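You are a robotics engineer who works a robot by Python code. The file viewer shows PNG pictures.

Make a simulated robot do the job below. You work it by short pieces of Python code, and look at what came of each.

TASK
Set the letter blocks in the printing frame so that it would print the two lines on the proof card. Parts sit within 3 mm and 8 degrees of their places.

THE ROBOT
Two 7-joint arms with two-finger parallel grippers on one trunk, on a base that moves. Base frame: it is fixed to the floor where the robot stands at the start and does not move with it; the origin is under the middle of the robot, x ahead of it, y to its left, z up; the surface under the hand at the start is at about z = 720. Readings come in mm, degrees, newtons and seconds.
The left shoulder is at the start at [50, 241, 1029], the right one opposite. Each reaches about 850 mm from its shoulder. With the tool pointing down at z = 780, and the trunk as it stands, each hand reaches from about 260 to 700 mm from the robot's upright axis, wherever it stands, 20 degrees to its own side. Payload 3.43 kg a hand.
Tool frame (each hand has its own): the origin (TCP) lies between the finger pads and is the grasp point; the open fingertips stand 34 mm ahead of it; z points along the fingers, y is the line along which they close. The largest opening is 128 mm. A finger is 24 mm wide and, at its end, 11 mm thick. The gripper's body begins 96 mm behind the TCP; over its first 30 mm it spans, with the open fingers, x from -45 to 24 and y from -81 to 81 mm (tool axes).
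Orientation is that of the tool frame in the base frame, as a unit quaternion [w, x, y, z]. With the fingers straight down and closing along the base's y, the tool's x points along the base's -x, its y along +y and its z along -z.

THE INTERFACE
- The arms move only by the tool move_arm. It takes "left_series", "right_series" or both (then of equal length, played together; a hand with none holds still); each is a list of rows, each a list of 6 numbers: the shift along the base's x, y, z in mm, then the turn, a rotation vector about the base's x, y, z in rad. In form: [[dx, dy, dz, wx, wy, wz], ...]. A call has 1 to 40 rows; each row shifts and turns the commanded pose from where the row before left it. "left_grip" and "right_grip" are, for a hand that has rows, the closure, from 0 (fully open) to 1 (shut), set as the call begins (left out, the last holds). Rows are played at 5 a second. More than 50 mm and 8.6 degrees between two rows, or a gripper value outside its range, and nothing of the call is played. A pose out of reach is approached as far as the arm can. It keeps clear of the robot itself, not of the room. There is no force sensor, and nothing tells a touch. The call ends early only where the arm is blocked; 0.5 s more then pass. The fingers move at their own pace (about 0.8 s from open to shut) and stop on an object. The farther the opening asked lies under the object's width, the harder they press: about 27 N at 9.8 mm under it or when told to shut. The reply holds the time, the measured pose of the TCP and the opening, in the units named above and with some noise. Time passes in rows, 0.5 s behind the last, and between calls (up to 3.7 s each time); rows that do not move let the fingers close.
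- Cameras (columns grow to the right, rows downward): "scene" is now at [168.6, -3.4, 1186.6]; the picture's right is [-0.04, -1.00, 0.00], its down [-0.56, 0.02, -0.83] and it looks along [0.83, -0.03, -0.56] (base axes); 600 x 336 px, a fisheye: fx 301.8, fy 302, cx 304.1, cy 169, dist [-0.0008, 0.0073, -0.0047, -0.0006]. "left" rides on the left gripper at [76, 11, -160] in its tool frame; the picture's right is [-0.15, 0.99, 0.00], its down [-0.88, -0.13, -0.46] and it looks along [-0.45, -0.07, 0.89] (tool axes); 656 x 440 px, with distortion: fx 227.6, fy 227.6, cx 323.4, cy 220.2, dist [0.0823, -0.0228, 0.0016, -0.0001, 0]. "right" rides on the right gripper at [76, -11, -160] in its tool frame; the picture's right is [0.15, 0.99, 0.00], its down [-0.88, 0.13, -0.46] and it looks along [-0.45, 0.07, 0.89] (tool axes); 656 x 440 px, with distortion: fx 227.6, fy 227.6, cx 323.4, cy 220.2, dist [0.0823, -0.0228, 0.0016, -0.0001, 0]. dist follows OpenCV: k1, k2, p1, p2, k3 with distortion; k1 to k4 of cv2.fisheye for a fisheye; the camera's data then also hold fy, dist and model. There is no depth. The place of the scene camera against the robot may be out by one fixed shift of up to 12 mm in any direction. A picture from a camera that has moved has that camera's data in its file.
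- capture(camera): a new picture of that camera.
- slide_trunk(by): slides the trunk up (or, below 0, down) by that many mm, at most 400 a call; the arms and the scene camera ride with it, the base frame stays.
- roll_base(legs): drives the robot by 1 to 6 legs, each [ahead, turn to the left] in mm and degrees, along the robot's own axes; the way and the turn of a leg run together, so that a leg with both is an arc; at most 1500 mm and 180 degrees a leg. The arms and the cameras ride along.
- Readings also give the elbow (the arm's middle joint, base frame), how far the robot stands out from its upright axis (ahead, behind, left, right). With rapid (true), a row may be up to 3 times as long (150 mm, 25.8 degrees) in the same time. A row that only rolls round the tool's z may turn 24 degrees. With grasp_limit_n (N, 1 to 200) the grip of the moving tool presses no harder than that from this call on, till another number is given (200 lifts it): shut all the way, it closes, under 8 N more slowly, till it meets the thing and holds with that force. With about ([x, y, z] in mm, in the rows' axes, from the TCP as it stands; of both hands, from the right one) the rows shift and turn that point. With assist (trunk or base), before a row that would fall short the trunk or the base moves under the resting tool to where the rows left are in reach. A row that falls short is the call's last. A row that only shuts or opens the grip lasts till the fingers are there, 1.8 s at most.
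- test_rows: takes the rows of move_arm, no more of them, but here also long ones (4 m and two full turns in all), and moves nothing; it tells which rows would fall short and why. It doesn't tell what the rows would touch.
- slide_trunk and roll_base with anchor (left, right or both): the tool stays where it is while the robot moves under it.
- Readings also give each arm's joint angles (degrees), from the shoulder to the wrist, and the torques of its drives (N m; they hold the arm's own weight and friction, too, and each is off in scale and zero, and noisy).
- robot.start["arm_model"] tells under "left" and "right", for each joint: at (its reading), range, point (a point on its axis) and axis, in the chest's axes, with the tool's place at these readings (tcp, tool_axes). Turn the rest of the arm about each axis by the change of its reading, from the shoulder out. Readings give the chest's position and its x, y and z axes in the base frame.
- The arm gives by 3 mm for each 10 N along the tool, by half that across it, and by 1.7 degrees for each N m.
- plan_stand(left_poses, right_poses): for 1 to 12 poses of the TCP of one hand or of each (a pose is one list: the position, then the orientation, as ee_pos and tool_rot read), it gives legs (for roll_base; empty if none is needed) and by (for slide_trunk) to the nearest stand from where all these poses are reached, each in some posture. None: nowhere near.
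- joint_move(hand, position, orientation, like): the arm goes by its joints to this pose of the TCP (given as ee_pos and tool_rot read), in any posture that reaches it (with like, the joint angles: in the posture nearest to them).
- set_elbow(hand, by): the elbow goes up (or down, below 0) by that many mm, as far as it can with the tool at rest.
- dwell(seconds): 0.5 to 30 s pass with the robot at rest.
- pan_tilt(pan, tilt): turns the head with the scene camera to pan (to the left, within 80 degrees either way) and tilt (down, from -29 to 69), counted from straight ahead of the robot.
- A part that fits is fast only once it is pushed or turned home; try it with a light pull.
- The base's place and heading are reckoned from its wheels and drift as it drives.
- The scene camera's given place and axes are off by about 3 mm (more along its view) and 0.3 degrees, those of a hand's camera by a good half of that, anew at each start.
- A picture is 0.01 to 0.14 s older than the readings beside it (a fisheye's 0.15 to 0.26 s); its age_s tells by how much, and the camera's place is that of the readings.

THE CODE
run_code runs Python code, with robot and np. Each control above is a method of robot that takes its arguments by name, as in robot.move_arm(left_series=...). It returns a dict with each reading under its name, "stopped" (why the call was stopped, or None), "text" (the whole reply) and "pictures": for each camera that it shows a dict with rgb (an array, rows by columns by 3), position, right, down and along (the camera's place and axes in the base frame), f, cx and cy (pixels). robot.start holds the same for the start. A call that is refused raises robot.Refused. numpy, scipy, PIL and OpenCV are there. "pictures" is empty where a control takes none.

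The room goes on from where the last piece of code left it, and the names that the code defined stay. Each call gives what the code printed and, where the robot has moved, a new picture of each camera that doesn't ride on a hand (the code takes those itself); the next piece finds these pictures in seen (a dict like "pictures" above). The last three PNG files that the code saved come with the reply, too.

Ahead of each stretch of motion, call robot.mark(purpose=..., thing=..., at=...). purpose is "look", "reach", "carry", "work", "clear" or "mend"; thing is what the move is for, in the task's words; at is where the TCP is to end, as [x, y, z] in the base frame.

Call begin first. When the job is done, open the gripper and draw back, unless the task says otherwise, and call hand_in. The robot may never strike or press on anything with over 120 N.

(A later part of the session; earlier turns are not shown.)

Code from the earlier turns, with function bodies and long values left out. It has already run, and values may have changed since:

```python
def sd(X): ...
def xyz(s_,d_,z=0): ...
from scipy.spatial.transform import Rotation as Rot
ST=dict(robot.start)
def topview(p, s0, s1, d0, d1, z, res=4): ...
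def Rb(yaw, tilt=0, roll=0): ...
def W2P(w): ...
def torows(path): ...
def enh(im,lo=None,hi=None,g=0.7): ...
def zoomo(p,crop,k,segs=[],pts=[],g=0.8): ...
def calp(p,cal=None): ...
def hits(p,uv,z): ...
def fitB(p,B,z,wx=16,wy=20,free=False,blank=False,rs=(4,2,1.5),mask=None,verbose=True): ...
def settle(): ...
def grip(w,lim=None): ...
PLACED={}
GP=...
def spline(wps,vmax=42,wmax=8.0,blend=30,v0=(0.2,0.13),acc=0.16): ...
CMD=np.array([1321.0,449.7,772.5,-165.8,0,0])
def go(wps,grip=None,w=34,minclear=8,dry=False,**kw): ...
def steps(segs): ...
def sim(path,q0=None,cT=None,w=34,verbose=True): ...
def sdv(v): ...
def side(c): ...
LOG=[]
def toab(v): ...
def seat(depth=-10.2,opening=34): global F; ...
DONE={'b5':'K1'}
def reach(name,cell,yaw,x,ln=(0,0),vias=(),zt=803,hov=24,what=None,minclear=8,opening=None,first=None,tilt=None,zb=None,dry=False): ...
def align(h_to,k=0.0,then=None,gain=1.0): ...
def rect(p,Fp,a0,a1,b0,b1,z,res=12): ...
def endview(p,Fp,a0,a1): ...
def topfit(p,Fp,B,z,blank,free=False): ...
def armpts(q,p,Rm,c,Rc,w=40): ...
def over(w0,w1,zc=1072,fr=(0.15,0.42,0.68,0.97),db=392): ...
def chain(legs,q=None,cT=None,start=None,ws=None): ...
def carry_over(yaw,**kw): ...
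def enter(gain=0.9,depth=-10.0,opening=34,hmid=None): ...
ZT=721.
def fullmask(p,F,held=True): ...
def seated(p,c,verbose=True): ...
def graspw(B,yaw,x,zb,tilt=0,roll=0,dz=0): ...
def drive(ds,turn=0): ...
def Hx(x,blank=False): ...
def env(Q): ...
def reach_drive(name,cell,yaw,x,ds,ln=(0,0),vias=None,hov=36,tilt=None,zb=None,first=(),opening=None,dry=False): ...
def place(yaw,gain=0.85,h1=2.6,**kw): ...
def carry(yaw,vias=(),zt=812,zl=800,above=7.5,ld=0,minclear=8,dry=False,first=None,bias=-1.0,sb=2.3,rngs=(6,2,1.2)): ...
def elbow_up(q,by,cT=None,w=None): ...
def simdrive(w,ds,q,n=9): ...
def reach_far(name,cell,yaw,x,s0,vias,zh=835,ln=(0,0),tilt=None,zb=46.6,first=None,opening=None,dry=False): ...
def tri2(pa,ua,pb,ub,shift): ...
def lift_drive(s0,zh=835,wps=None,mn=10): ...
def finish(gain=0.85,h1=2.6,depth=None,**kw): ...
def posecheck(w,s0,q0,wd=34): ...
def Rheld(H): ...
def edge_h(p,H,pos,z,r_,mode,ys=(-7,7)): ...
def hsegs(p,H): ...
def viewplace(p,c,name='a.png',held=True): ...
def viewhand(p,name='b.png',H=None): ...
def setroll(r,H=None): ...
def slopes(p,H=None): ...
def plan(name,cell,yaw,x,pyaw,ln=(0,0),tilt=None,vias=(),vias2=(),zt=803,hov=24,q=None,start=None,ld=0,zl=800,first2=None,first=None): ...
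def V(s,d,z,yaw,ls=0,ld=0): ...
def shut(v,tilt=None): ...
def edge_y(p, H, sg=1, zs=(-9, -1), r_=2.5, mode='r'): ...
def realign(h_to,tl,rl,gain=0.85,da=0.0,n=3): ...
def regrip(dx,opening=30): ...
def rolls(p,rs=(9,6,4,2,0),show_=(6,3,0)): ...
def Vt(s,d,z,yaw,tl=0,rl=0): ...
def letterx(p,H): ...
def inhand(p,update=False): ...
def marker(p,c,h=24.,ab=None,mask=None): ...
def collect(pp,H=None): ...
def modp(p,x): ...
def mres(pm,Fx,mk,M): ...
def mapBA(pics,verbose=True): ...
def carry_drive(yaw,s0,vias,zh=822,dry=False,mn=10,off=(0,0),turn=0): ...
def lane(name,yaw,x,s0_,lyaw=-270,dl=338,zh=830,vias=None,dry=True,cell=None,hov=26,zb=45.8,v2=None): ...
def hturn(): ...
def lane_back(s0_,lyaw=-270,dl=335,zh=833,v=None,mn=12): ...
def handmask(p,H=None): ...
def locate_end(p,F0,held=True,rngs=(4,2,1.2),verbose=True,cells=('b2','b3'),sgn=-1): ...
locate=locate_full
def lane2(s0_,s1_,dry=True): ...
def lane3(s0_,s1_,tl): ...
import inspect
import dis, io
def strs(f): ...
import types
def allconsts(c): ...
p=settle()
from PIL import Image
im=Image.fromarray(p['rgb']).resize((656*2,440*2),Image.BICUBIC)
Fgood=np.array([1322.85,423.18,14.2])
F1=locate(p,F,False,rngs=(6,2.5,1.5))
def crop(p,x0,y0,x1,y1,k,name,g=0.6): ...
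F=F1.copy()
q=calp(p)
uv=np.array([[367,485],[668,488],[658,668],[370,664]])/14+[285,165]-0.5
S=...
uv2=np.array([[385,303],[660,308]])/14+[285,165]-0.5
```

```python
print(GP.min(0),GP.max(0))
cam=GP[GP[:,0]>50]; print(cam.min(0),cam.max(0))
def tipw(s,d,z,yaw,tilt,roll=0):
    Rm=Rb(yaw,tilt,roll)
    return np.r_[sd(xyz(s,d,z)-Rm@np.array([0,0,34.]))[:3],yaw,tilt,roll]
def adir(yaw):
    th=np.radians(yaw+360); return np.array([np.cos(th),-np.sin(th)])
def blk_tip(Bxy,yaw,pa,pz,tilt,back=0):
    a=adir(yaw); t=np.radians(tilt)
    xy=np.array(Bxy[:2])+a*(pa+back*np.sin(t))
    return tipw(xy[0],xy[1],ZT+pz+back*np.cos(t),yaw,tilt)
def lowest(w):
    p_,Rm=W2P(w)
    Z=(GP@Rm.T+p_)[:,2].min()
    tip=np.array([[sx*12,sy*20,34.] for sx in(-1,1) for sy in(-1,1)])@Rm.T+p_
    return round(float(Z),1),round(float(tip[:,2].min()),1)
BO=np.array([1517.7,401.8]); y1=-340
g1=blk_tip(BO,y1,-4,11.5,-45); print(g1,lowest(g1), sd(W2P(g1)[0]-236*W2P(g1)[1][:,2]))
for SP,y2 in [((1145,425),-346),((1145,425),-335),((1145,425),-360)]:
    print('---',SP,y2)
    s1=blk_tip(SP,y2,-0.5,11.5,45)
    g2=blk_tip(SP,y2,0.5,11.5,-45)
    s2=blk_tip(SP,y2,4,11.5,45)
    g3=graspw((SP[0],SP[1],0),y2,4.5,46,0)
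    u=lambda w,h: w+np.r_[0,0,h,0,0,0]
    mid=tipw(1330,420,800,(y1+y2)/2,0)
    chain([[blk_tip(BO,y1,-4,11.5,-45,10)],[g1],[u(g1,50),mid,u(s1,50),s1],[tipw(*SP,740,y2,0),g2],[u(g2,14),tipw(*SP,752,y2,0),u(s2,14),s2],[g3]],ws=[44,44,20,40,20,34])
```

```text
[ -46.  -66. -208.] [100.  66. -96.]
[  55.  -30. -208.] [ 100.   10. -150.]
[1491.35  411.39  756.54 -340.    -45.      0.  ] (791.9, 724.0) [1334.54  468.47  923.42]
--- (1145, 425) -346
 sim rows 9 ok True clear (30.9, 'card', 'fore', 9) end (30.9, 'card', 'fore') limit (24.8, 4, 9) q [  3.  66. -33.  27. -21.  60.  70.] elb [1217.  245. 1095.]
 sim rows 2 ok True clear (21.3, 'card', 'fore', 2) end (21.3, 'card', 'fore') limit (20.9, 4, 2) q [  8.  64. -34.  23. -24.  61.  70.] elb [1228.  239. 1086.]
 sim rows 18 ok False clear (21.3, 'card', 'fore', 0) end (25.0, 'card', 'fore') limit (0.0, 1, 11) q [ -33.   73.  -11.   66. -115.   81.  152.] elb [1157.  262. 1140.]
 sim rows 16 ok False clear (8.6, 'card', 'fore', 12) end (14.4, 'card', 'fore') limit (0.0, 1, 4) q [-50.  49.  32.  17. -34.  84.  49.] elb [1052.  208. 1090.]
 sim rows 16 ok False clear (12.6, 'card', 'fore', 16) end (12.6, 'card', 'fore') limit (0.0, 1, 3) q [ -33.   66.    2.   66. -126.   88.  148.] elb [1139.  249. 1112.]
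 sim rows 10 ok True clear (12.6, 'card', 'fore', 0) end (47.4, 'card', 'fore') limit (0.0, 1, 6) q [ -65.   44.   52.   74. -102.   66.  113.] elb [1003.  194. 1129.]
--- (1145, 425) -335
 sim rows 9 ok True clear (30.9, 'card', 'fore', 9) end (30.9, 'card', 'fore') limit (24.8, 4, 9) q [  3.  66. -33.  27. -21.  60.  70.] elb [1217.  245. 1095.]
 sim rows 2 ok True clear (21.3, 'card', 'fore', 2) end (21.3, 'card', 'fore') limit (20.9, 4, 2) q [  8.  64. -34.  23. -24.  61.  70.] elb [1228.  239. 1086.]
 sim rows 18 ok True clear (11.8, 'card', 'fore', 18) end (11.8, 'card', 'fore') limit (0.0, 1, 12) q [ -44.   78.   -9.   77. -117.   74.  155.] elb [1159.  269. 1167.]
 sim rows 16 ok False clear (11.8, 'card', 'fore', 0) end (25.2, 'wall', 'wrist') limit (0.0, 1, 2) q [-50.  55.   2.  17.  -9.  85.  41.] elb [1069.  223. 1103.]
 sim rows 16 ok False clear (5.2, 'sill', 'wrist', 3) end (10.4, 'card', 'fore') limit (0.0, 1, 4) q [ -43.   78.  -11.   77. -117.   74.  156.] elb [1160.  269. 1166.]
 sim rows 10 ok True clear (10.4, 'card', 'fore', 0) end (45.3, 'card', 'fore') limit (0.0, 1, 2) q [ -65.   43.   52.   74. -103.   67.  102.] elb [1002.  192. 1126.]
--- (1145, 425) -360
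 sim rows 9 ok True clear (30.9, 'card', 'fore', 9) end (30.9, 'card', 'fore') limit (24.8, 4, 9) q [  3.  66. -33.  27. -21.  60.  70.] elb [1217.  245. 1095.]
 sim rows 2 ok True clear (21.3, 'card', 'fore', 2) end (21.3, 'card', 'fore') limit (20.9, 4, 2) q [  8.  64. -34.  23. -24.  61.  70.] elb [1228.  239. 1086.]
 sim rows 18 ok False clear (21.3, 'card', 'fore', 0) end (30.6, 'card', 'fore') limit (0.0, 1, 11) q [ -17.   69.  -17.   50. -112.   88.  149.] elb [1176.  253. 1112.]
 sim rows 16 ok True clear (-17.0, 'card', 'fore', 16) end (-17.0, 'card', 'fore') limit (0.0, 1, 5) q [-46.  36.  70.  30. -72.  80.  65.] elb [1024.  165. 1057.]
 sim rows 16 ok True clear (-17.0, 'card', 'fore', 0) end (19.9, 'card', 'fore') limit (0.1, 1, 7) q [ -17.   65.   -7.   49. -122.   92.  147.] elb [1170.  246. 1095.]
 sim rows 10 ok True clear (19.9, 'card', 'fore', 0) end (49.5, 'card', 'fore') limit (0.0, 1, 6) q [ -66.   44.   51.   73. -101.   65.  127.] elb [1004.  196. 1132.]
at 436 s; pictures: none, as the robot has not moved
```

```python
u=lambda w,h: w+np.r_[0,0,h,0,0,0]
for y1,l1 in [(-341,-40),(-344,-40),(-344,-36)]:
    g1=blk_tip(BO,y1,-3,11.5,l1); print('grasp1',y1,l1,lowest(g1))
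    chain([[g1]],ws=[44])
for SP in [(1490,400),(1490,430),(1505,415),(1490,380)]:
  for y2 in (-346,-358):
    print('---',SP,y2)
    s1=tipw(SP[0],SP[1],736,y2,12)
    g2=blk_tip(SP,y2,0.5,11.5,-42)
    chain([[s1],[g2]],ws=[20,44])
```

```text
grasp1 -341 -40 (809.2, 724.8)
 sim rows 8 ok True clear (40.4, 'card', 'fore', 8) end (40.4, 'card', 'fore') limit (32.4, 4, 8) q [  3.  69. -34.  34. -26.  53.  78.] elb [1214.  251. 1108.]
grasp1 -344 -40 (809.2, 724.8)
 sim rows 8 ok True clear (45.0, 'card', 'fore', 8) end (45.0, 'card', 'fore') limit (38.2, 4, 8) q [ -2.  71. -33.  40. -22.  47.  79.] elb [1204.  256. 1117.]
grasp1 -344 -36 (822.6, 725.4)
 sim rows 8 ok True clear (53.7, 'card', 'fore', 8) end (53.7, 'card', 'fore') limit (39.5, 7, 0) q [ -0.  73. -36.  43. -27.  45.  86.] elb [1207.  259. 1128.]
--- (1490, 400) -346
 sim rows 7 ok True clear (-2.9, 'sill', 'wrist', 7) end (-2.5, 'sill', 'wrist') limit (31.0, 4, 7) q [  46.   60.  -63.   33. -100.   75.  137.] elb [1320.  225. 1119.]
 sim rows 11 ok True clear (-2.5, 'sill', 'wrist', 0) end (51.1, 'card', 'fore') limit (31.0, 4, 0) q [-15.  74. -30.  47.  -7.  43.  71.] elb [1184.  262. 1133.]
--- (1490, 400) -358
 sim rows 7 ok True clear (-4.8, 'sill', 'wrist', 7) end (-4.8, 'sill', 'wrist') limit (21.3, 4, 7) q [ 49.  56. -62.  23. -99.  77. 143.] elb [1339.  213. 1115.]
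 sim rows 11 ok True clear (-4.8, 'sill', 'wrist', 0) end (50.4, 'card', 'fore') limit (21.3, 4, 0) q [-27.  81. -30.  62.  19.  27.  63.] elb [1180.  271. 1168.]
--- (1490, 430) -346
 sim rows 7 ok False clear (-4.5, 'sill', 'wrist', 7) end (-4.5, 'sill', 'wrist') limit (5.5, 4, 6) q [  52.   53.  -62.   13. -103.   74.  125.] elb [1357.  201. 1114.]
 sim rows 11 ok False clear (-4.5, 'sill', 'wrist', 0) end (29.2, 'card', 'fore') limit (5.5, 4, 1) q [ -4.  65. -17.  29. -34.  56.  78.] elb [1202.  244. 1091.]
--- (1490, 430) -358
 sim rows 7 ok False clear (-6.1, 'sill', 'wrist', 7) end (-6.1, 'sill', 'wrist') limit (5.5, 4, 5) q [  48.   53.  -40.   17. -120.   79.  136.] elb [1346.  206. 1110.]
 sim rows 11 ok False clear (-6.2, 'sill', 'wrist', 0) end (10.7, 'card', 'fore') limit (0.0, 4, 2) q [ 19.  57.  25.   2. -89.  66.  77.] elb [1262.  229. 1081.]
--- (1505, 415) -346
 sim rows 7 ok False clear (-15.0, 'sill', 'wrist', 6) end (-13.4, 'sill', 'wrist') limit (5.5, 4, 6) q [  55.   49.  -64.    8. -102.   74.  124.] elb [1376.  186. 1114.]
 sim rows 11 ok False clear (-14.0, 'sill', 'wrist', 1) end (36.5, 'card', 'fore') limit (5.5, 4, 0) q [ -6.  68. -23.  37. -26.  50.  79.] elb [1197.  250. 1104.]
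--- (1505, 415) -358
 sim rows 7 ok False clear (-15.4, 'sill', 'wrist', 6) end (-13.4, 'sill', 'wrist') limit (5.5, 4, 5) q [  50.   52.  -46.   17. -116.   79.  139.] elb [1354.  201. 1111.]
 sim rows 11 ok False clear (-15.0, 'sill', 'wrist', 1) end (4.6, 'card', 'fore') limit (0.0, 4, 2) q [ 21.  56.  17.   2. -83.  66.  78.] elb [1271.  225. 1078.]
--- (1490, 380) -346
 sim rows 7 ok True clear (-2.7, 'sill', 'wrist', 7) end (-2.7, 'sill', 'wrist') limit (28.0, 7, 7) q [  43.   64.  -62.   43. -100.   75.  144.] elb [1304.  235. 1124.]
 sim rows 11 ok True clear (-2.7, 'sill', 'wrist', 0) end (54.6, 'card', 'fore') limit (27.7, 7, 1) q [-16.  79. -38.  55.   8.  38.  64.] elb [1187.  268. 1156.]
--- (1490, 380) -358
 sim rows 7 ok True clear (-4.0, 'sill', 'wrist', 7) end (-3.1, 'sill', 'wrist') limit (20.7, 7, 7) q [ 45.  61. -62.  37. -98.  77. 151.] elb [1315.  229. 1120.]
 sim rows 11 ok True clear (-3.1, 'sill', 'wrist', 0) end (43.5, 'card', 'fore') limit (17.2, 7, 3) q [-19.  85. -44.  68.  38.  26.  49.] elb [1192.  274. 1186.]
at 436 s; pictures: none, as the robot has not moved
```

```python
y1=-343; l1=-46
OFF=CMD-p['cur']; OFF[5]=0; OFF[2]=-0.5; print(OFF)
g1=blk_tip(BO,y1,1.5,12,l1)
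pre=blk_tip(BO,y1,1.5,12,l1,8)
print(lowest(g1),lowest(pre))
s1=tipw(1486,396,734,-352,3)
g2=blk_tip((1497,395),-352,0.5,11.5,-43)
chain([[pre],[g1],[u(tipw(1502,400,742,-347,-20),0),s1],[g2]],ws=[44,44,20,44])
c0=p['cur']; tip0=sd(p['tool'][0]+34*p['tool'][1][:,2]); print(tip0)
midp=tipw(1510,403,743,-344.5,-28)
go([midp+OFF,pre+OFF],grip=44,w=44,minclear=15,dry=True)
```

```text
[-5.46 -3.77 -0.5   0.7   1.13  0.  ]
(788.9, 724.4) (794.4, 729.9)
 sim rows 9 ok True clear (32.8, 'card', 'fore', 9) end (32.8, 'card', 'fore') limit (31.4, 4, 9) q [ -2.  67. -31.  33. -17.  54.  71.] elb [1205.  249. 1101.]
 sim rows 2 ok True clear (25.5, 'card', 'fore', 2) end (25.5, 'card', 'fore') limit (28.9, 4, 2) q [  1.  66. -32.  31. -19.  54.  71.] elb [1212.  245. 1094.]
 sim rows 11 ok True clear (25.5, 'card', 'fore', 0) end (39.5, 'sill', 'wrist') limit (27.0, 7, 11) q [ 36.  70. -59.  47. -90.  66. 145.] elb [1272.  251. 1137.]
 sim rows 10 ok True clear (39.5, 'sill', 'wrist', 0) end (50.3, 'card', 'fore') limit (27.0, 7, 0) q [-20.  78. -33.  55.   8.  34.  67.] elb [1182.  267. 1151.]
[1507.77  403.53  744.17]
 sim rows 9 ok True clear (39.3, 'card', 'fore', 9) end (39.3, 'card', 'fore') limit (34.6, 4, 9) q [ -4.  69. -33.  37. -14.  52.  71.] elb [1200.  253. 1110.]
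every row is in reach
at 436 s; pictures: scene
```

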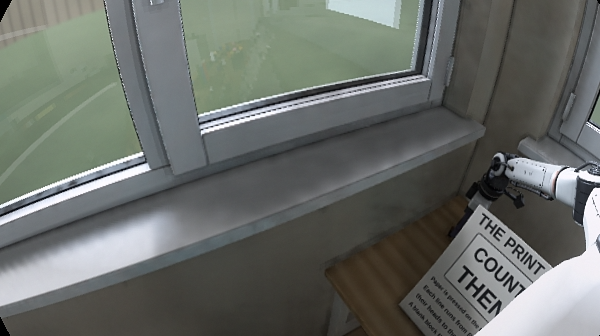

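```python
robot.mark(purpose="mend", thing="letter block O, fallen upside down on the table", at=xyz(*g1[:3]).tolist())
go([midp+OFF,pre+OFF],grip=44,w=44,minclear=15)
p=settle()
def tipof(p): return sd(p['tool'][0]+34*p['tool'][1][:,2])[:3]
print('cur',p['cur'],'want',pre,'tip',tipof(p))
def boxedges(c,yaw,dims,z0=ZT):
    a=adir(yaw); b=np.array([-a[1],a[0]])
    P_=lambda i,j,k: xyz(*(np.array(c[:2])+a*i*dims[0]/2+b*j*dims[1]/2), z0+k*dims[2])
    E_=[]
    for k in (0,1): E_.append(np.array([P_(-1,-1,k),P_(-1,1,k),P_(1,1,k),P_(1,-1,k),P_(-1,-1,k)]))
    for i in(-1,1):
        for j in (-1,1): E_.append(np.array([P_(i,j,0),P_(i,j,1)]))
    return E_
def showbox(p,E_,name='a.png',box=(280,160,370,260),k=8):
    q=calp(p)
    A_=zoomo(q,box,k); B_=zoomo(q,box,k,segs=[(e,(0,255,0)) for e in E_])
    Image.fromarray(np.hstack([A_,B_])).save(name)
showbox(p,boxedges(BO,-340,(15,20,24)))
Image.fromarray(enh(p['rgb'])).resize((1312,880),Image.BICUBIC).save('b.png')
```

```text
sim rows 9 ok True clear (39.3, 'card', 'fore', 9) end (39.3, 'card', 'fore') limit (34.6, 4, 9) q [ -4.  69. -33.  37. -14.  52.  71.] elb [1200.  253. 1110.]
 t 438.4 at [1487.2  408.5  763.1 -343.1  -46.    -0.3] w 43.8 q [-2.8, 67.6, -30.5, 33.4, -16.2, 54.2, 71.2] elb [1206.  247. 1102.] chest [1137. -274. 1230.] clear 33.4 ('card', 'fore')
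cur [1488.05  408.11  763.12 -342.96  -46.04   -0.27] want [1490.24  410.19  762.18 -343.    -46.      0.  ] tip [1511.41  400.79  739.52]
at 438 s; pictures: scene, a.png, b.png
```

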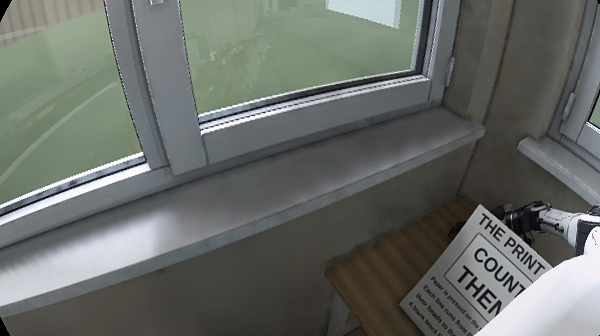

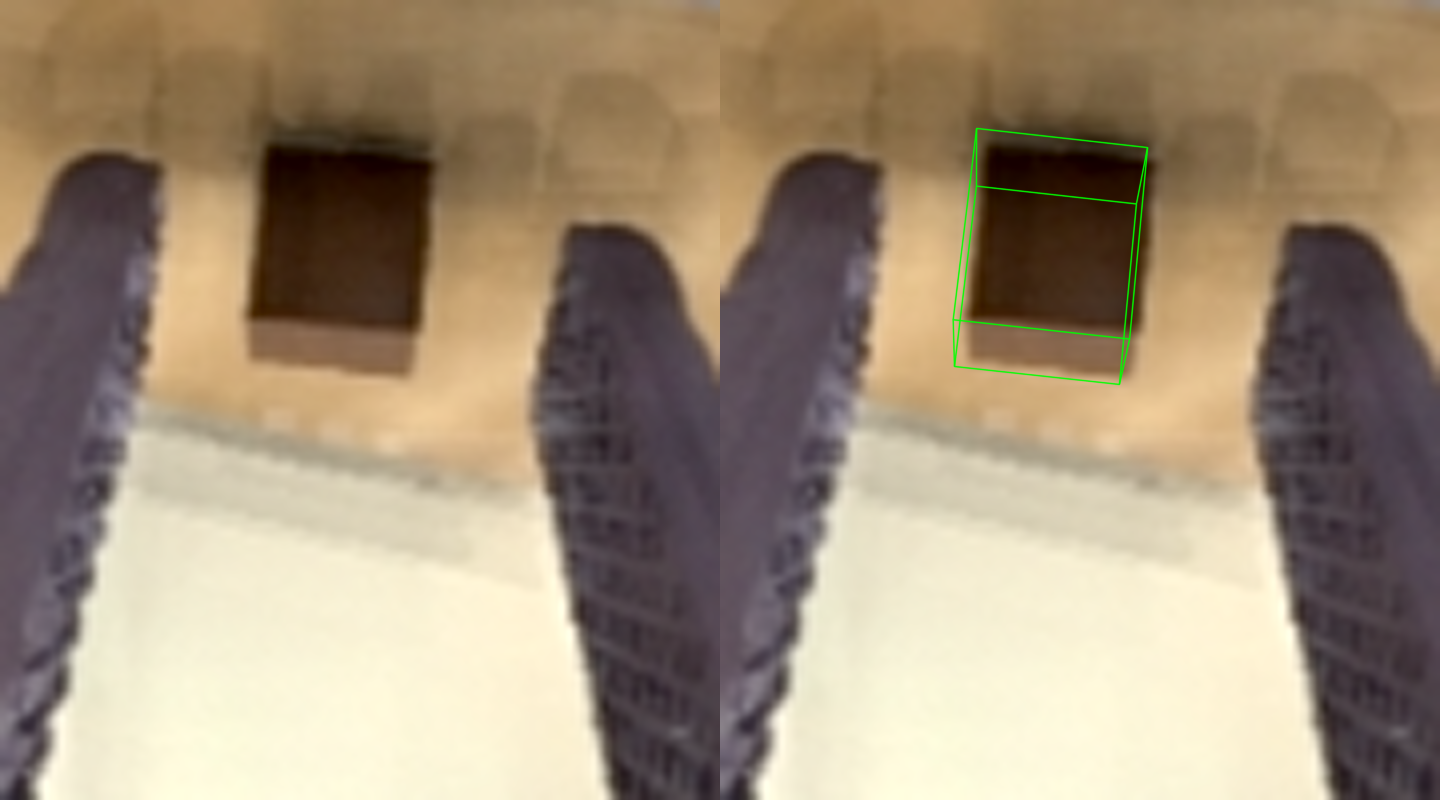

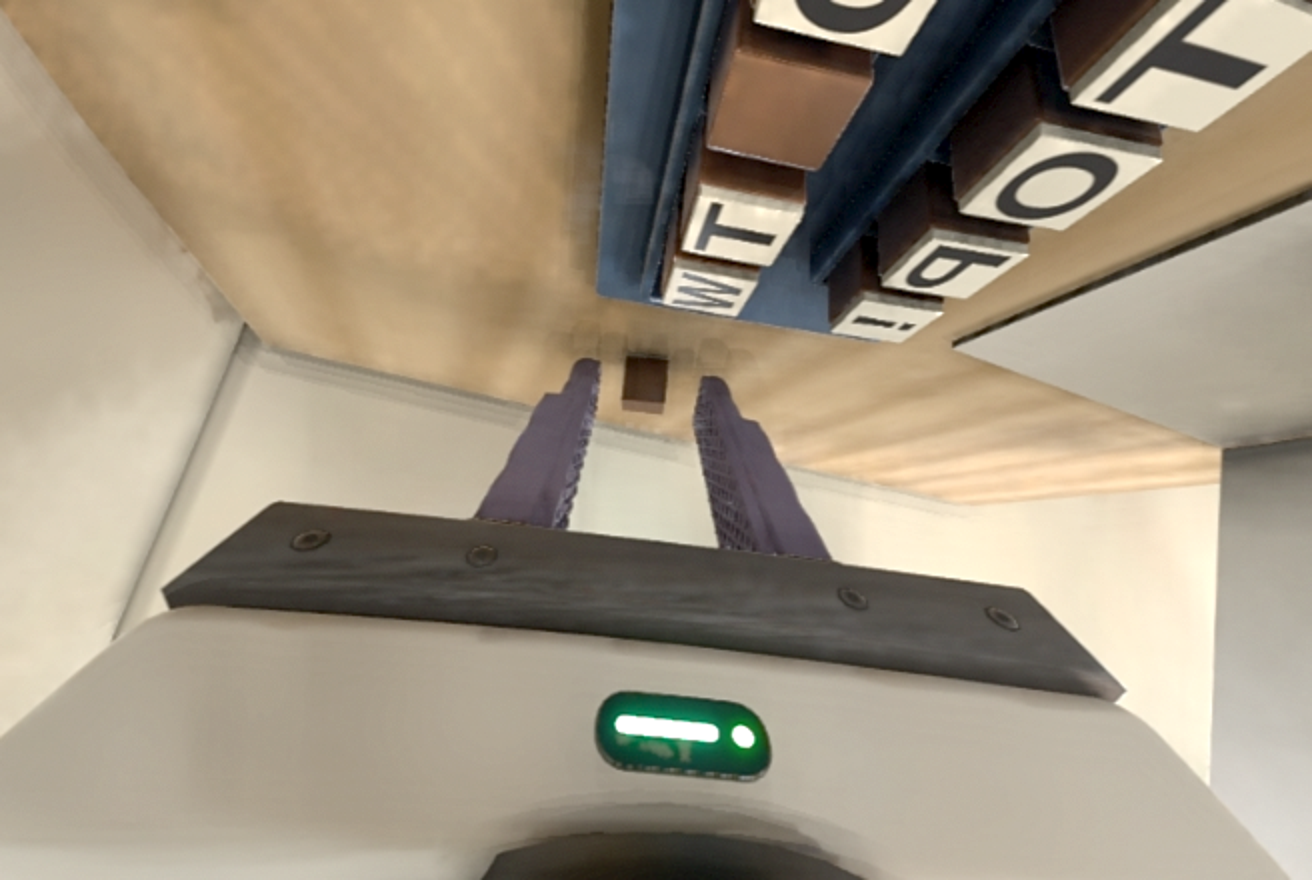

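```python
BO=np.array([1517.5,400.7])
g1=blk_tip(BO,y1,1.5,12,l1)
dl=(g1-p['cur']); dl[3:]=0; print(dl)
steps([(dl[:3],3)])
p=settle(); tp=tipof(p)
a_=adir(y1); b_=np.array([-a_[1],a_[0]])
rel=np.r_[(tp[:2]-BO)@a_,(tp[:2]-BO)@b_,tp[2]-ZT]; print('tip rel',rel,p['cur'])
if abs(rel[1])<2.5 and 9<rel[2]<14.5 and abs(rel[0]-1.5)<3:
    pg1=p
    grip(0,12)
    p=settle()
showbox(p,boxedges(BO,-343,(15,20,24)))
print(p['cur'],tipof(p),ST['right_gripper_width'])
```

```text
[ 7.49 -0.7  -6.51  0.    0.    0.  ]
tip rel [ 0.93  0.63 12.76] [1495.25  408.39  757.38 -342.93  -45.99   -0.32]
grip t 441.3 w 19.4 None
[1495.32  408.63  757.38 -342.82  -45.99   -0.3 ] [1518.63  401.23  733.76] 19.4
at 441 s; pictures: scene, a.png
```

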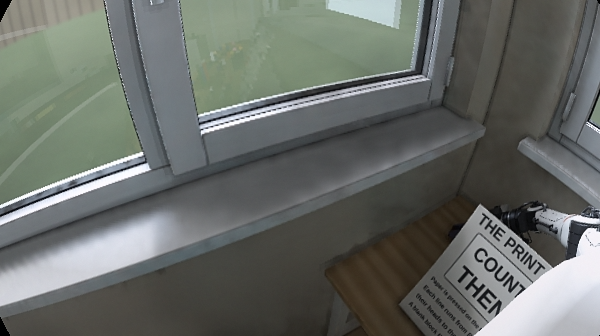

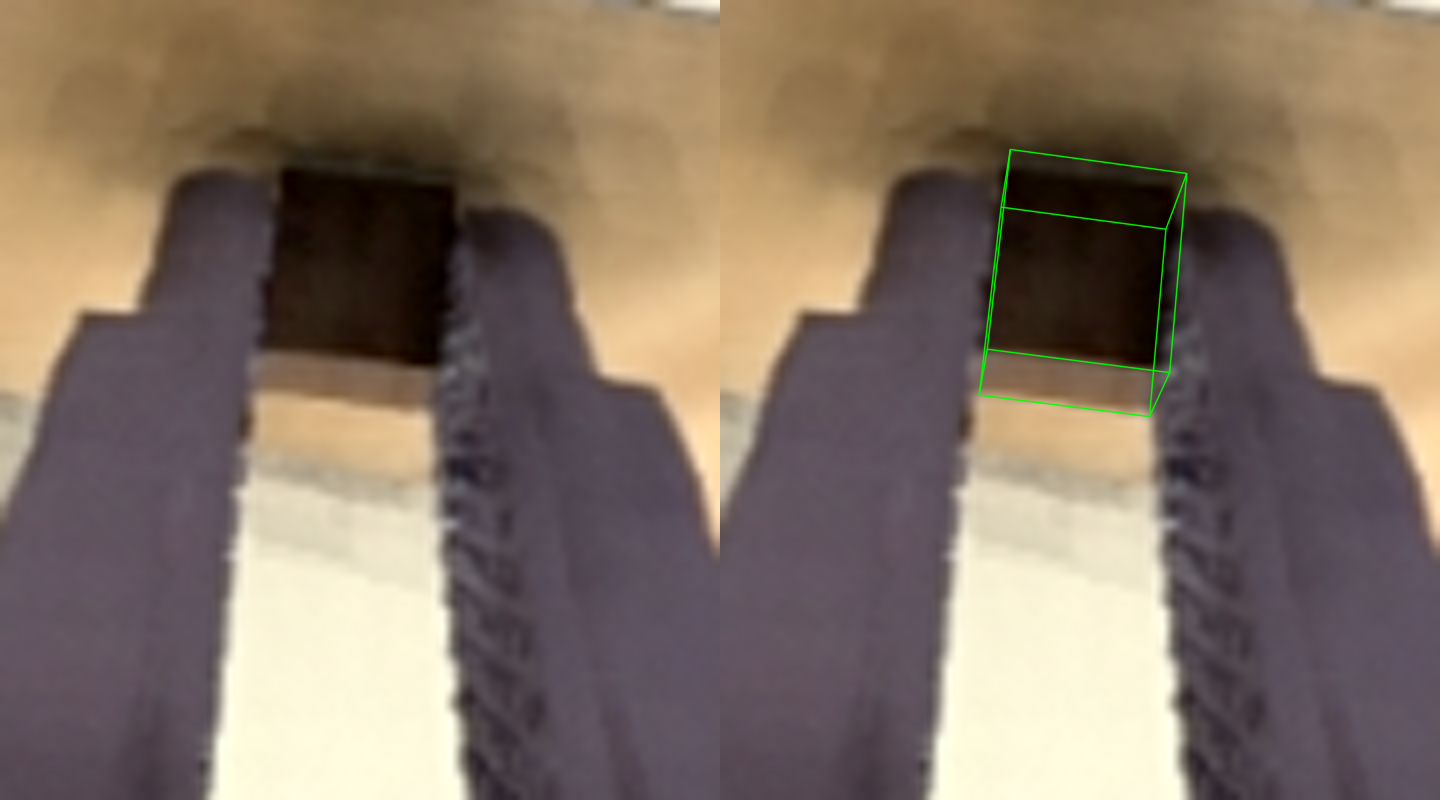

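```python
def corners_tool(p,c,yaw,dims):
    a=adir(yaw); b=np.array([-a[1],a[0]])
    C_=np.array([xyz(*(np.array(c[:2])+a*i*dims[0]/2+b*j*dims[1]/2), ZT+k*dims[2]) for k in(0,1) for i in(-1,1) for j in(-1,1)])
    t,Rt=p['tool']; Ct=(C_-t)@Rt; Ct[:,1]-=Ct[:,1].mean(); return Ct
CT=corners_tool(p,BO,-342.8,(15,20,24)); print(CT)
def lowc(w,CT):
    p_,Rm=W2P(w); X=CT@Rm.T+p_; S_=np.array([sd(x)[:3] for x in X]); return S_[np.argsort(S_[:,2])[:2]].mean(0)
y2=-352
s1=tipw(1484,396,734,y2,4); e=lowc(s1,CT); s1[:3]+=np.array([1483,396,ZT+0.3])-e; print(s1,lowc(s1,CT))
OFF1=CMD-p['cur']; print(OFF1)
OFFb=np.array([-5.0,-2.5,-0.3,0.5,1.2,0])
w1=tipw(1515,401,744,-343,-44)+OFF1
w2=tipw(1497,398,746,-348,-15)+OFFb
w3=u(s1,4)+OFFb
path=spline([CMD.copy(),w1,w2,w3],blend=10)
print([round(lowc(w-OFFb,CT)[2]-ZT,1) for w in path])
robot.mark(purpose="mend", thing="letter block O, laid over on its side", at=xyz(*s1[:3]).tolist())
go([w1,w2,w3],w=20,minclear=15,blend=10)
p=settle(); print(p['cur'],lowc(p['cur'],CT))
def showheld(p,CT,name='a.png'):
    t,Rt=p['tool']; X=CT@Rt.T+t
    idx=[[0,1,3,2,0],[4,5,7,6,4],[0,4],[1,5],[2,6],[3,7]]
    showbox(p,[X[i] for i in idx],name)
showheld(p,CT)
```

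```text
[[ 15.09   9.91  36.86]
 [ 14.98 -10.09  36.76]
 [  4.67   9.91  47.65]
 [  4.56 -10.09  47.55]
 [ -2.17  10.09  20.19]
 [ -2.28  -9.91  20.09]
 [-12.59  10.09  30.98]
 [-12.7   -9.91  30.88]]
[1490.84  394.81  768.46 -352.      4.      0.  ] [1483.   396.   721.3]
[-3.04 -2.9  -2.21  0.52  1.13  0.3 ]
[np.float64(-2.0), np.float64(6.9), np.float64(7.8), np.float64(7.8), np.float64(8.3), np.float64(9.6), np.float64(9.6), np.float64(7.4), np.float64(5.9), np.float64(5.0), np.float64(4.5), np.float64(4.3)]
 sim rows 11 ok True clear (28.9, 'card', 'fore', 0) end (33.2, 'sill', 'wrist') limit (25.8, 7, 11) q [ 35.  69. -55.  48. -94.  69. 146.] elb [1273.  250. 1133.]
 t 443.9 at [1490.1  395.   772.8 -352.4    4.    -0.2] w 19.4 q [35.5, 69.3, -56.3, 46.5, -92.0, 68.3, 145.4] elb [1276.  251. 1136.] chest [1137. -274. 1230.] clear 33.0 ('sill', 'wrist')
[1490.23  394.98  771.96 -352.21    4.01   -0.15] [1482.36  396.01  724.8 ]
at 444 s; pictures: scene, a.png
```

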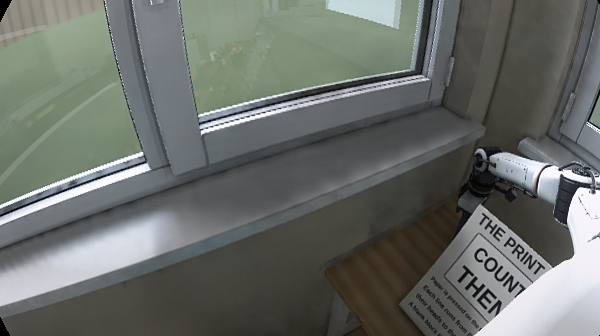

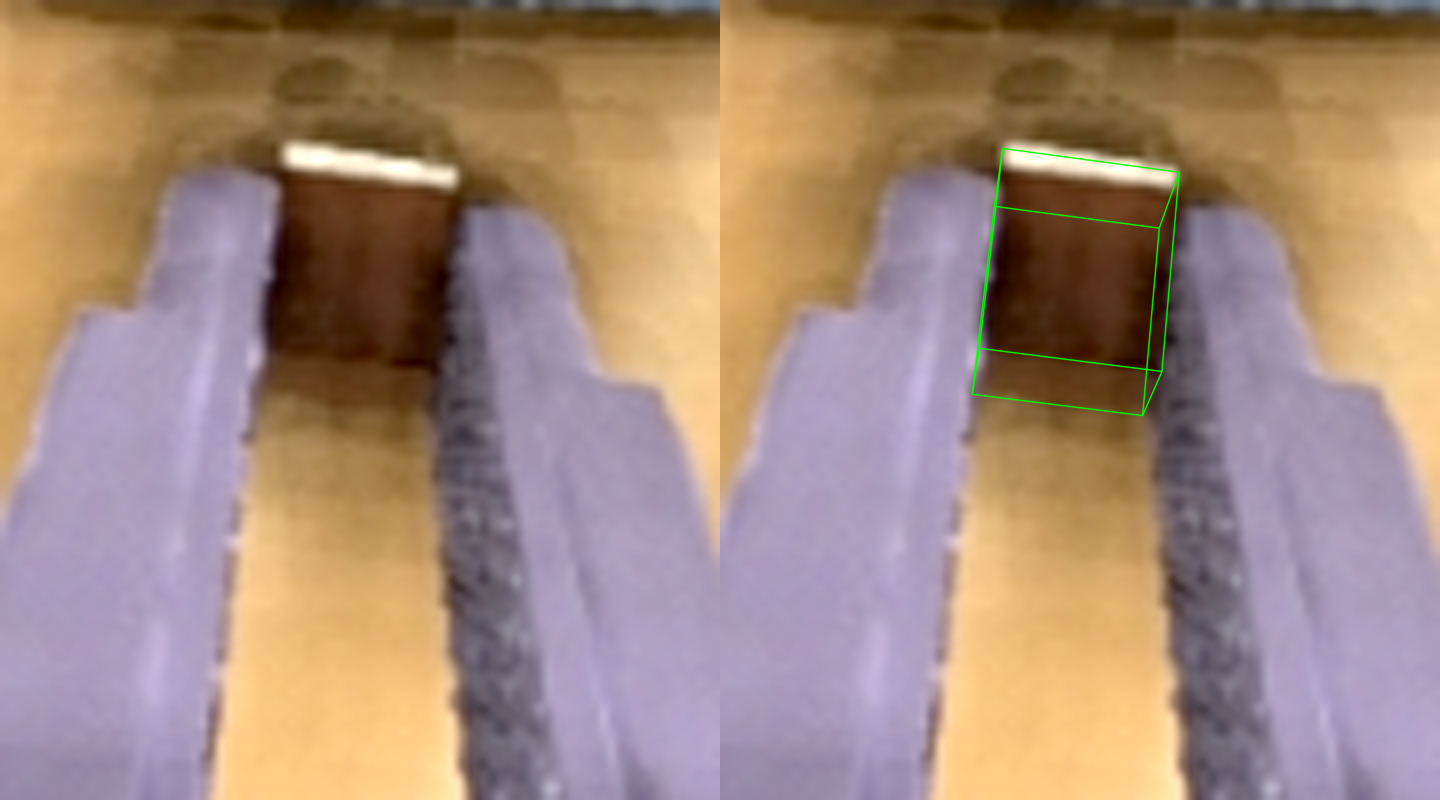

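```python
steps([(np.array([0,0,-5.0]),2)])
p=settle(); e=lowc(p['cur'],CT); print(p['cur'],e)
showheld(p,CT,'b.png')
if e[2]<ZT+0.9:
    grip(44)
    p=settle()
    BL1=e[:2]+adir(y2)*12
    showbox(p,boxedges(BL1,y2,(24,20,15)))
    print(BL1,p['cur'])
```

```text
[1488.97  397.01  767.32 -352.17    3.96   -0.15] [1481.15  398.04  720.15]
grip t 445.5 w 43.6 None
[1493.03  396.37] [1491.23  394.27  767.42 -352.18    3.88   -0.21]
at 446 s; pictures: scene, b.png, a.png
```

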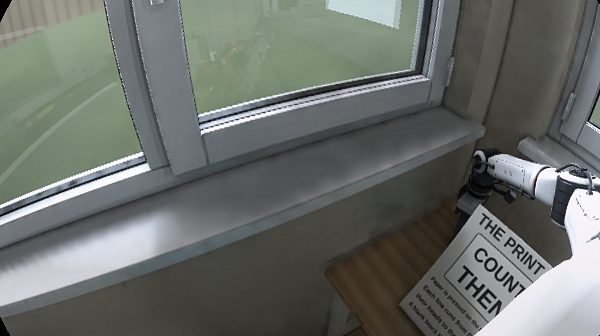

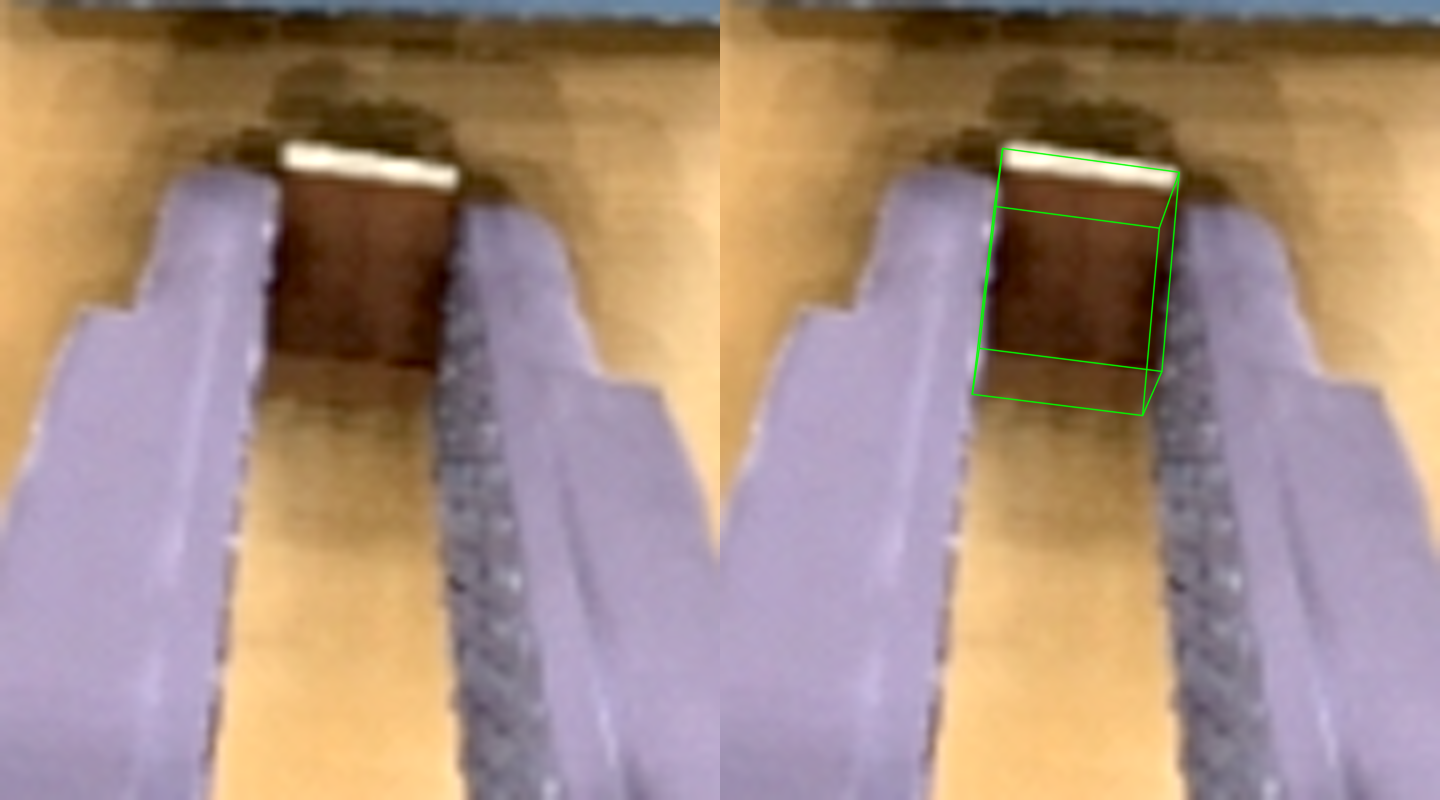

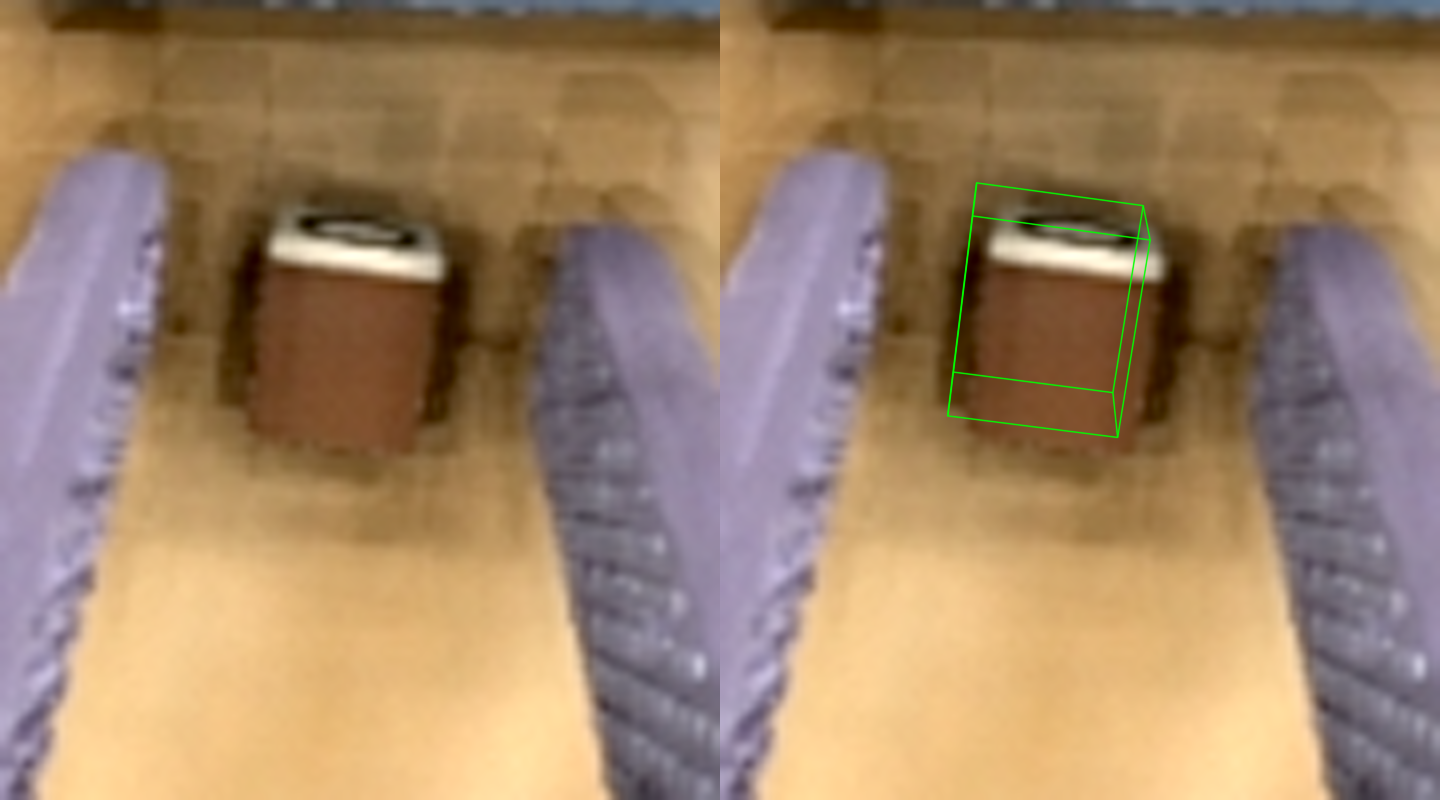

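```python
q=calp(p)
uv=np.array([[271,238],[443,258],[418,456],[249,437]])/8+[280,160]-0.5
S=np.array([sd(x)[:2] for x in hits(q,uv,736)]); print(S,[round(float(np.linalg.norm(S[i]-S[(i+1)%4])),1) for i in range(4)])
BL1=S.mean(0); ax=(S[2]+S[3]-S[0]-S[1]); y2=-360-np.degrees(np.arctan2(ax[1],ax[0])); print(BL1,y2)
import scipy.optimize as so_
def ang_of(Rm,guess):
    r=so_.least_squares(lambda x:(Rb(*x)-Rm).ravel(),np.array(guess,float),xtol=1e-12); return r.x
def spinpath(w0,w1,dphi,lift,N=30,ramp=4):
    # turn about the tool axis by dphi while going from w0 to w1, lifted by `lift` in between
    R0_=Rb(*w0[3:]); v=np.minimum(1,np.minimum(np.arange(N)+.6,N-np.arange(N)-.4)/ramp); v[:1]=0; v[-1:]=0
    f=np.r_[0,np.cumsum(v)/v.sum()]
    Rend=R0_@Rot.from_rotvec([0,0,np.radians(dphi)]).as_matrix()
    corr=Rot.from_matrix(Rb(*w1[3:])@Rend.T).as_rotvec()
    out=[];g=w0[3:]
    for i,x in enumerate(f):
        Rm=Rot.from_rotvec(corr*x).as_matrix()@R0_@Rot.from_rotvec([0,0,np.radians(dphi*x)]).as_matrix()
        g=ang_of(Rm,g)
        h=min(1,i/5,(N-i)/6); h=np.sin(h*np.pi/2)
        pos=w0[:3]+(w1[:3]-w0[:3])*x+np.array([0,0,lift*h])
        out.append(np.r_[pos,g])
    return np.array(out),np.degrees(np.linalg.norm(corr))
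l2=-44
g2=blk_tip(BL1,y2,0,11.5,l2); pre2=blk_tip(BL1,y2,0,11.5,l2,8)
s2=np.r_[g2[:3]+[0,0,4],y2+180,46,0]
r=chain([[tipw(BL1[0]-4,BL1[1]+.5,741,y2,-20),pre2],[g2]],ws=[44,44])
print(r)
for dphi in (180,-180):
    sp,c_=spinpath(g2,s2,dphi,30); print(dphi,c_,sp[-1], max(np.degrees(np.linalg.norm(r_[3:])) for r_ in np.array(torows(sp))))
    print([lowest(w)[0] for w in sp[::3]])
```

```text
[[1484.4   405.31]
 [1481.35  386.14]
 [1505.13  381.82]
 [1508.2   401.55]] [19.4, 24.2, 20.0, 24.1]
[1494.77  393.7 ] -350.351210806006
 sim rows 11 ok True clear (33.1, 'sill', 'wrist', 0) end (56.1, 'card', 'fore') limit (26.3, 7, 0) q [-20.  79. -36.  55.  15.  37.  61.] elb [1184.  269. 1158.]
 sim rows 2 ok True clear (50.3, 'card', 'fore', 2) end (50.3, 'card', 'fore') limit (46.3, 1, 0) q [-16.  77. -38.  53.  12.  37.  63.] elb [1185.  266. 1149.]
(array([-16.44,  77.45, -37.57,  53.38,  11.75,  37.15,  63.19]), array([1471.48,  397.66,  756.96, -350.35,  -44.  ,    0.  ]))
180 2.0 [1471.48  397.66  760.96 -530.35   46.      0.  ] 6.9502354134287
[795.4, 817.5, 820.1, 810.7, 807.2, 810.2, 807.2, 810.7, 813.3, 811.9, 794.6]
-180 2.000000000000002 [1471.48  397.66  760.96 -170.35   46.     -0.  ] 6.950235413427272
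[795.4, 819.4, 820.1, 810.7, 807.2, 810.2, 807.2, 810.7, 813.3, 811.9, 794.6]
at 446 s; pictures: none, as the robot has not moved
```

```python
sp,_=spinpath(g2,s2,-180,30)
print(sim(sp,q0=r[0],w=20)[1:3])
OFFa=CMD-p['cur']; print(OFFa)
OFFl=np.array([-3.5,-2.2,-1.4,0.6,1.15,0.25])
wm=tipw(BL1[0]-4,BL1[1]+.6,741,y2,-20)+(OFFa+OFFl)/2
robot.mark(purpose="mend", thing="letter block O, lying on its side", at=xyz(*g2[:3]).tolist())
go([wm,pre2+OFFl],w=44,minclear=15)
p=settle(); print(p['cur'],pre2,tipof(p))
showbox(p,boxedges(BL1,y2,(24,20,15)))
```

```text
sim rows 30 ok True clear (39.9, 'card', 'fore', 30) end (39.9, 'card', 'fore') limit (23.5, 1, 24) q [ -28.   71.  -13.   53.   -8.   38. -109.] elb [1159.  258. 1128.]
((39.9, 'card', 'fore', 30), True)
[-5.39 -1.96 -0.26  0.68  1.32  0.21]
 sim rows 11 ok True clear (33.1, 'sill', 'wrist', 0) end (57.6, 'card', 'fore') limit (26.3, 7, 0) q [-18.  80. -40.  56.  17.  37.  60.] elb [1187.  270. 1164.]
 t 448.0 at [1465.7  399.6  762.9 -350.2  -44.2   -0.3] w 43.6 q [-20.2, 77.9, -34.1, 53.2, 11.7, 38.7, 63.6] elb [1182.  266. 1152.] chest [1137. -274. 1230.] clear 54.9 ('card', 'fore')
[1466.48  400.64  762.69 -350.27  -44.15   -0.33] [1466.01  398.59  762.71 -350.35  -44.      0.  ] [1489.79  396.45  738.29]
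at 448 s; pictures: scene, a.png
```

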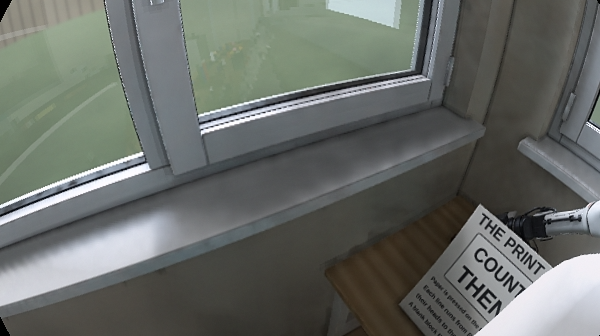

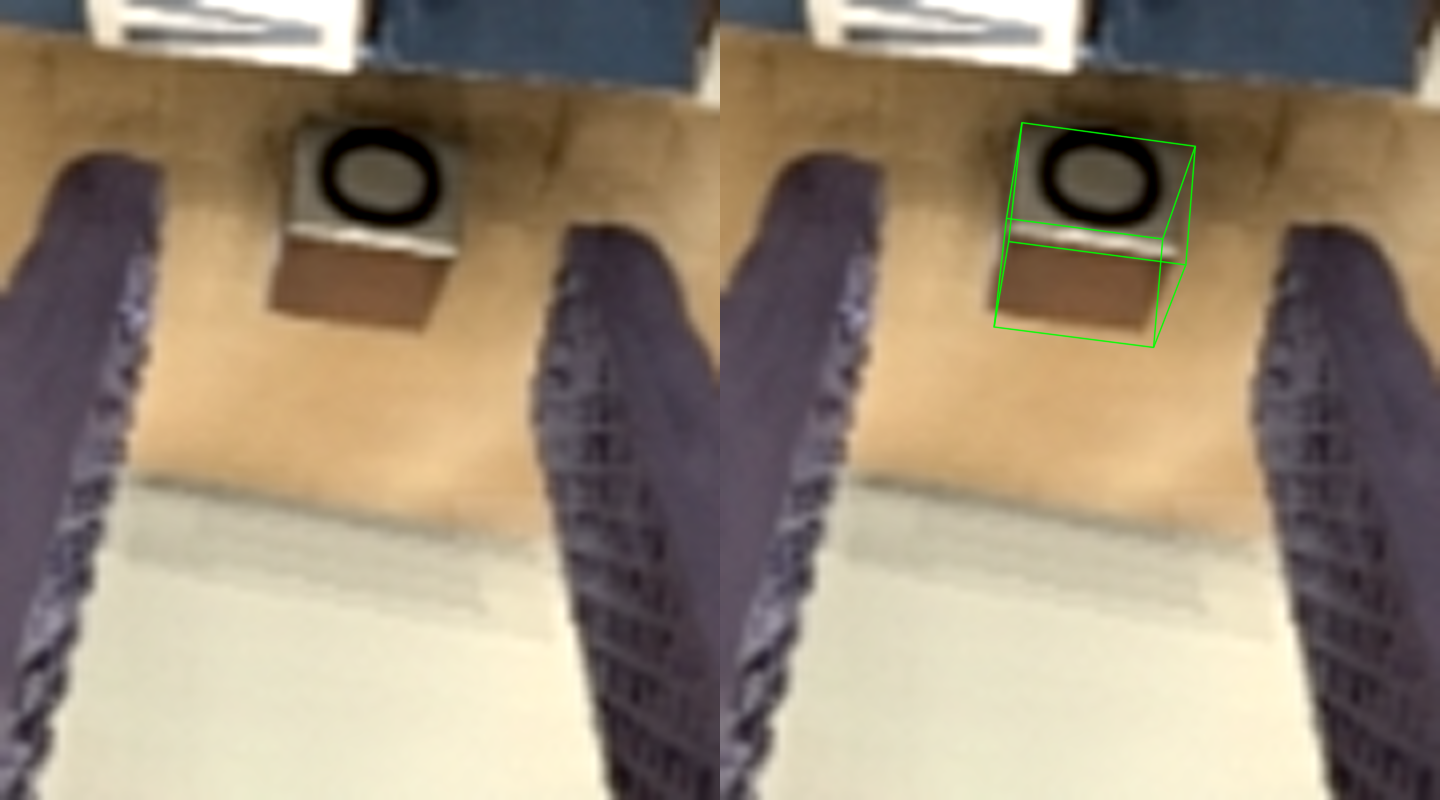

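```python
a_=adir(y2); b_=np.array([-a_[1],a_[0]])
BL1=BL1+b_*0.8
g2=blk_tip(BL1,y2,-0.3,10.8,l2)
dl=(g2-p['cur'])[:3]; print(dl)
steps([(dl+np.array([0,0,-0.3]),3)])
p=settle(); tp=tipof(p)
rel=np.r_[(tp[:2]-BL1)@a_,(tp[:2]-BL1)@b_,tp[2]-ZT]; print('tip rel',rel,p['cur'])
if abs(rel[1])<3 and 8.5<rel[2]<13 and -3<rel[0]<1.5:
    pg2=p
    grip(0,12)
    p=settle()
CT2=corners_tool(p,BL1,p['cur'][3],(24,20,15))
CT2=CT2+p['tool'][1].T@np.array([0,0,-1.4])
showheld(p,CT2)
print(p['cur'],tipof(p),ST['right_gripper_width']);print(CT2)
```

```text
[ 4.84 -2.14 -6.43]
tip rel [ 1.66 -1.85 10.39] [1472.93  396.64  755.79 -350.11  -44.15   -0.32]
[1472.93  396.64  755.79 -350.11  -44.15   -0.32] [1496.23  392.39  731.39] 43.6
[[ 18.06   9.93  32.99]
 [ 17.95 -10.07  32.88]
 [  0.84   9.93  49.7 ]
 [  0.73 -10.07  49.59]
 [  7.62  10.05  22.22]
 [  7.51  -9.95  22.11]
 [ -9.61  10.05  38.94]
 [ -9.71  -9.95  38.83]]
at 449 s; pictures: scene, a.png
```

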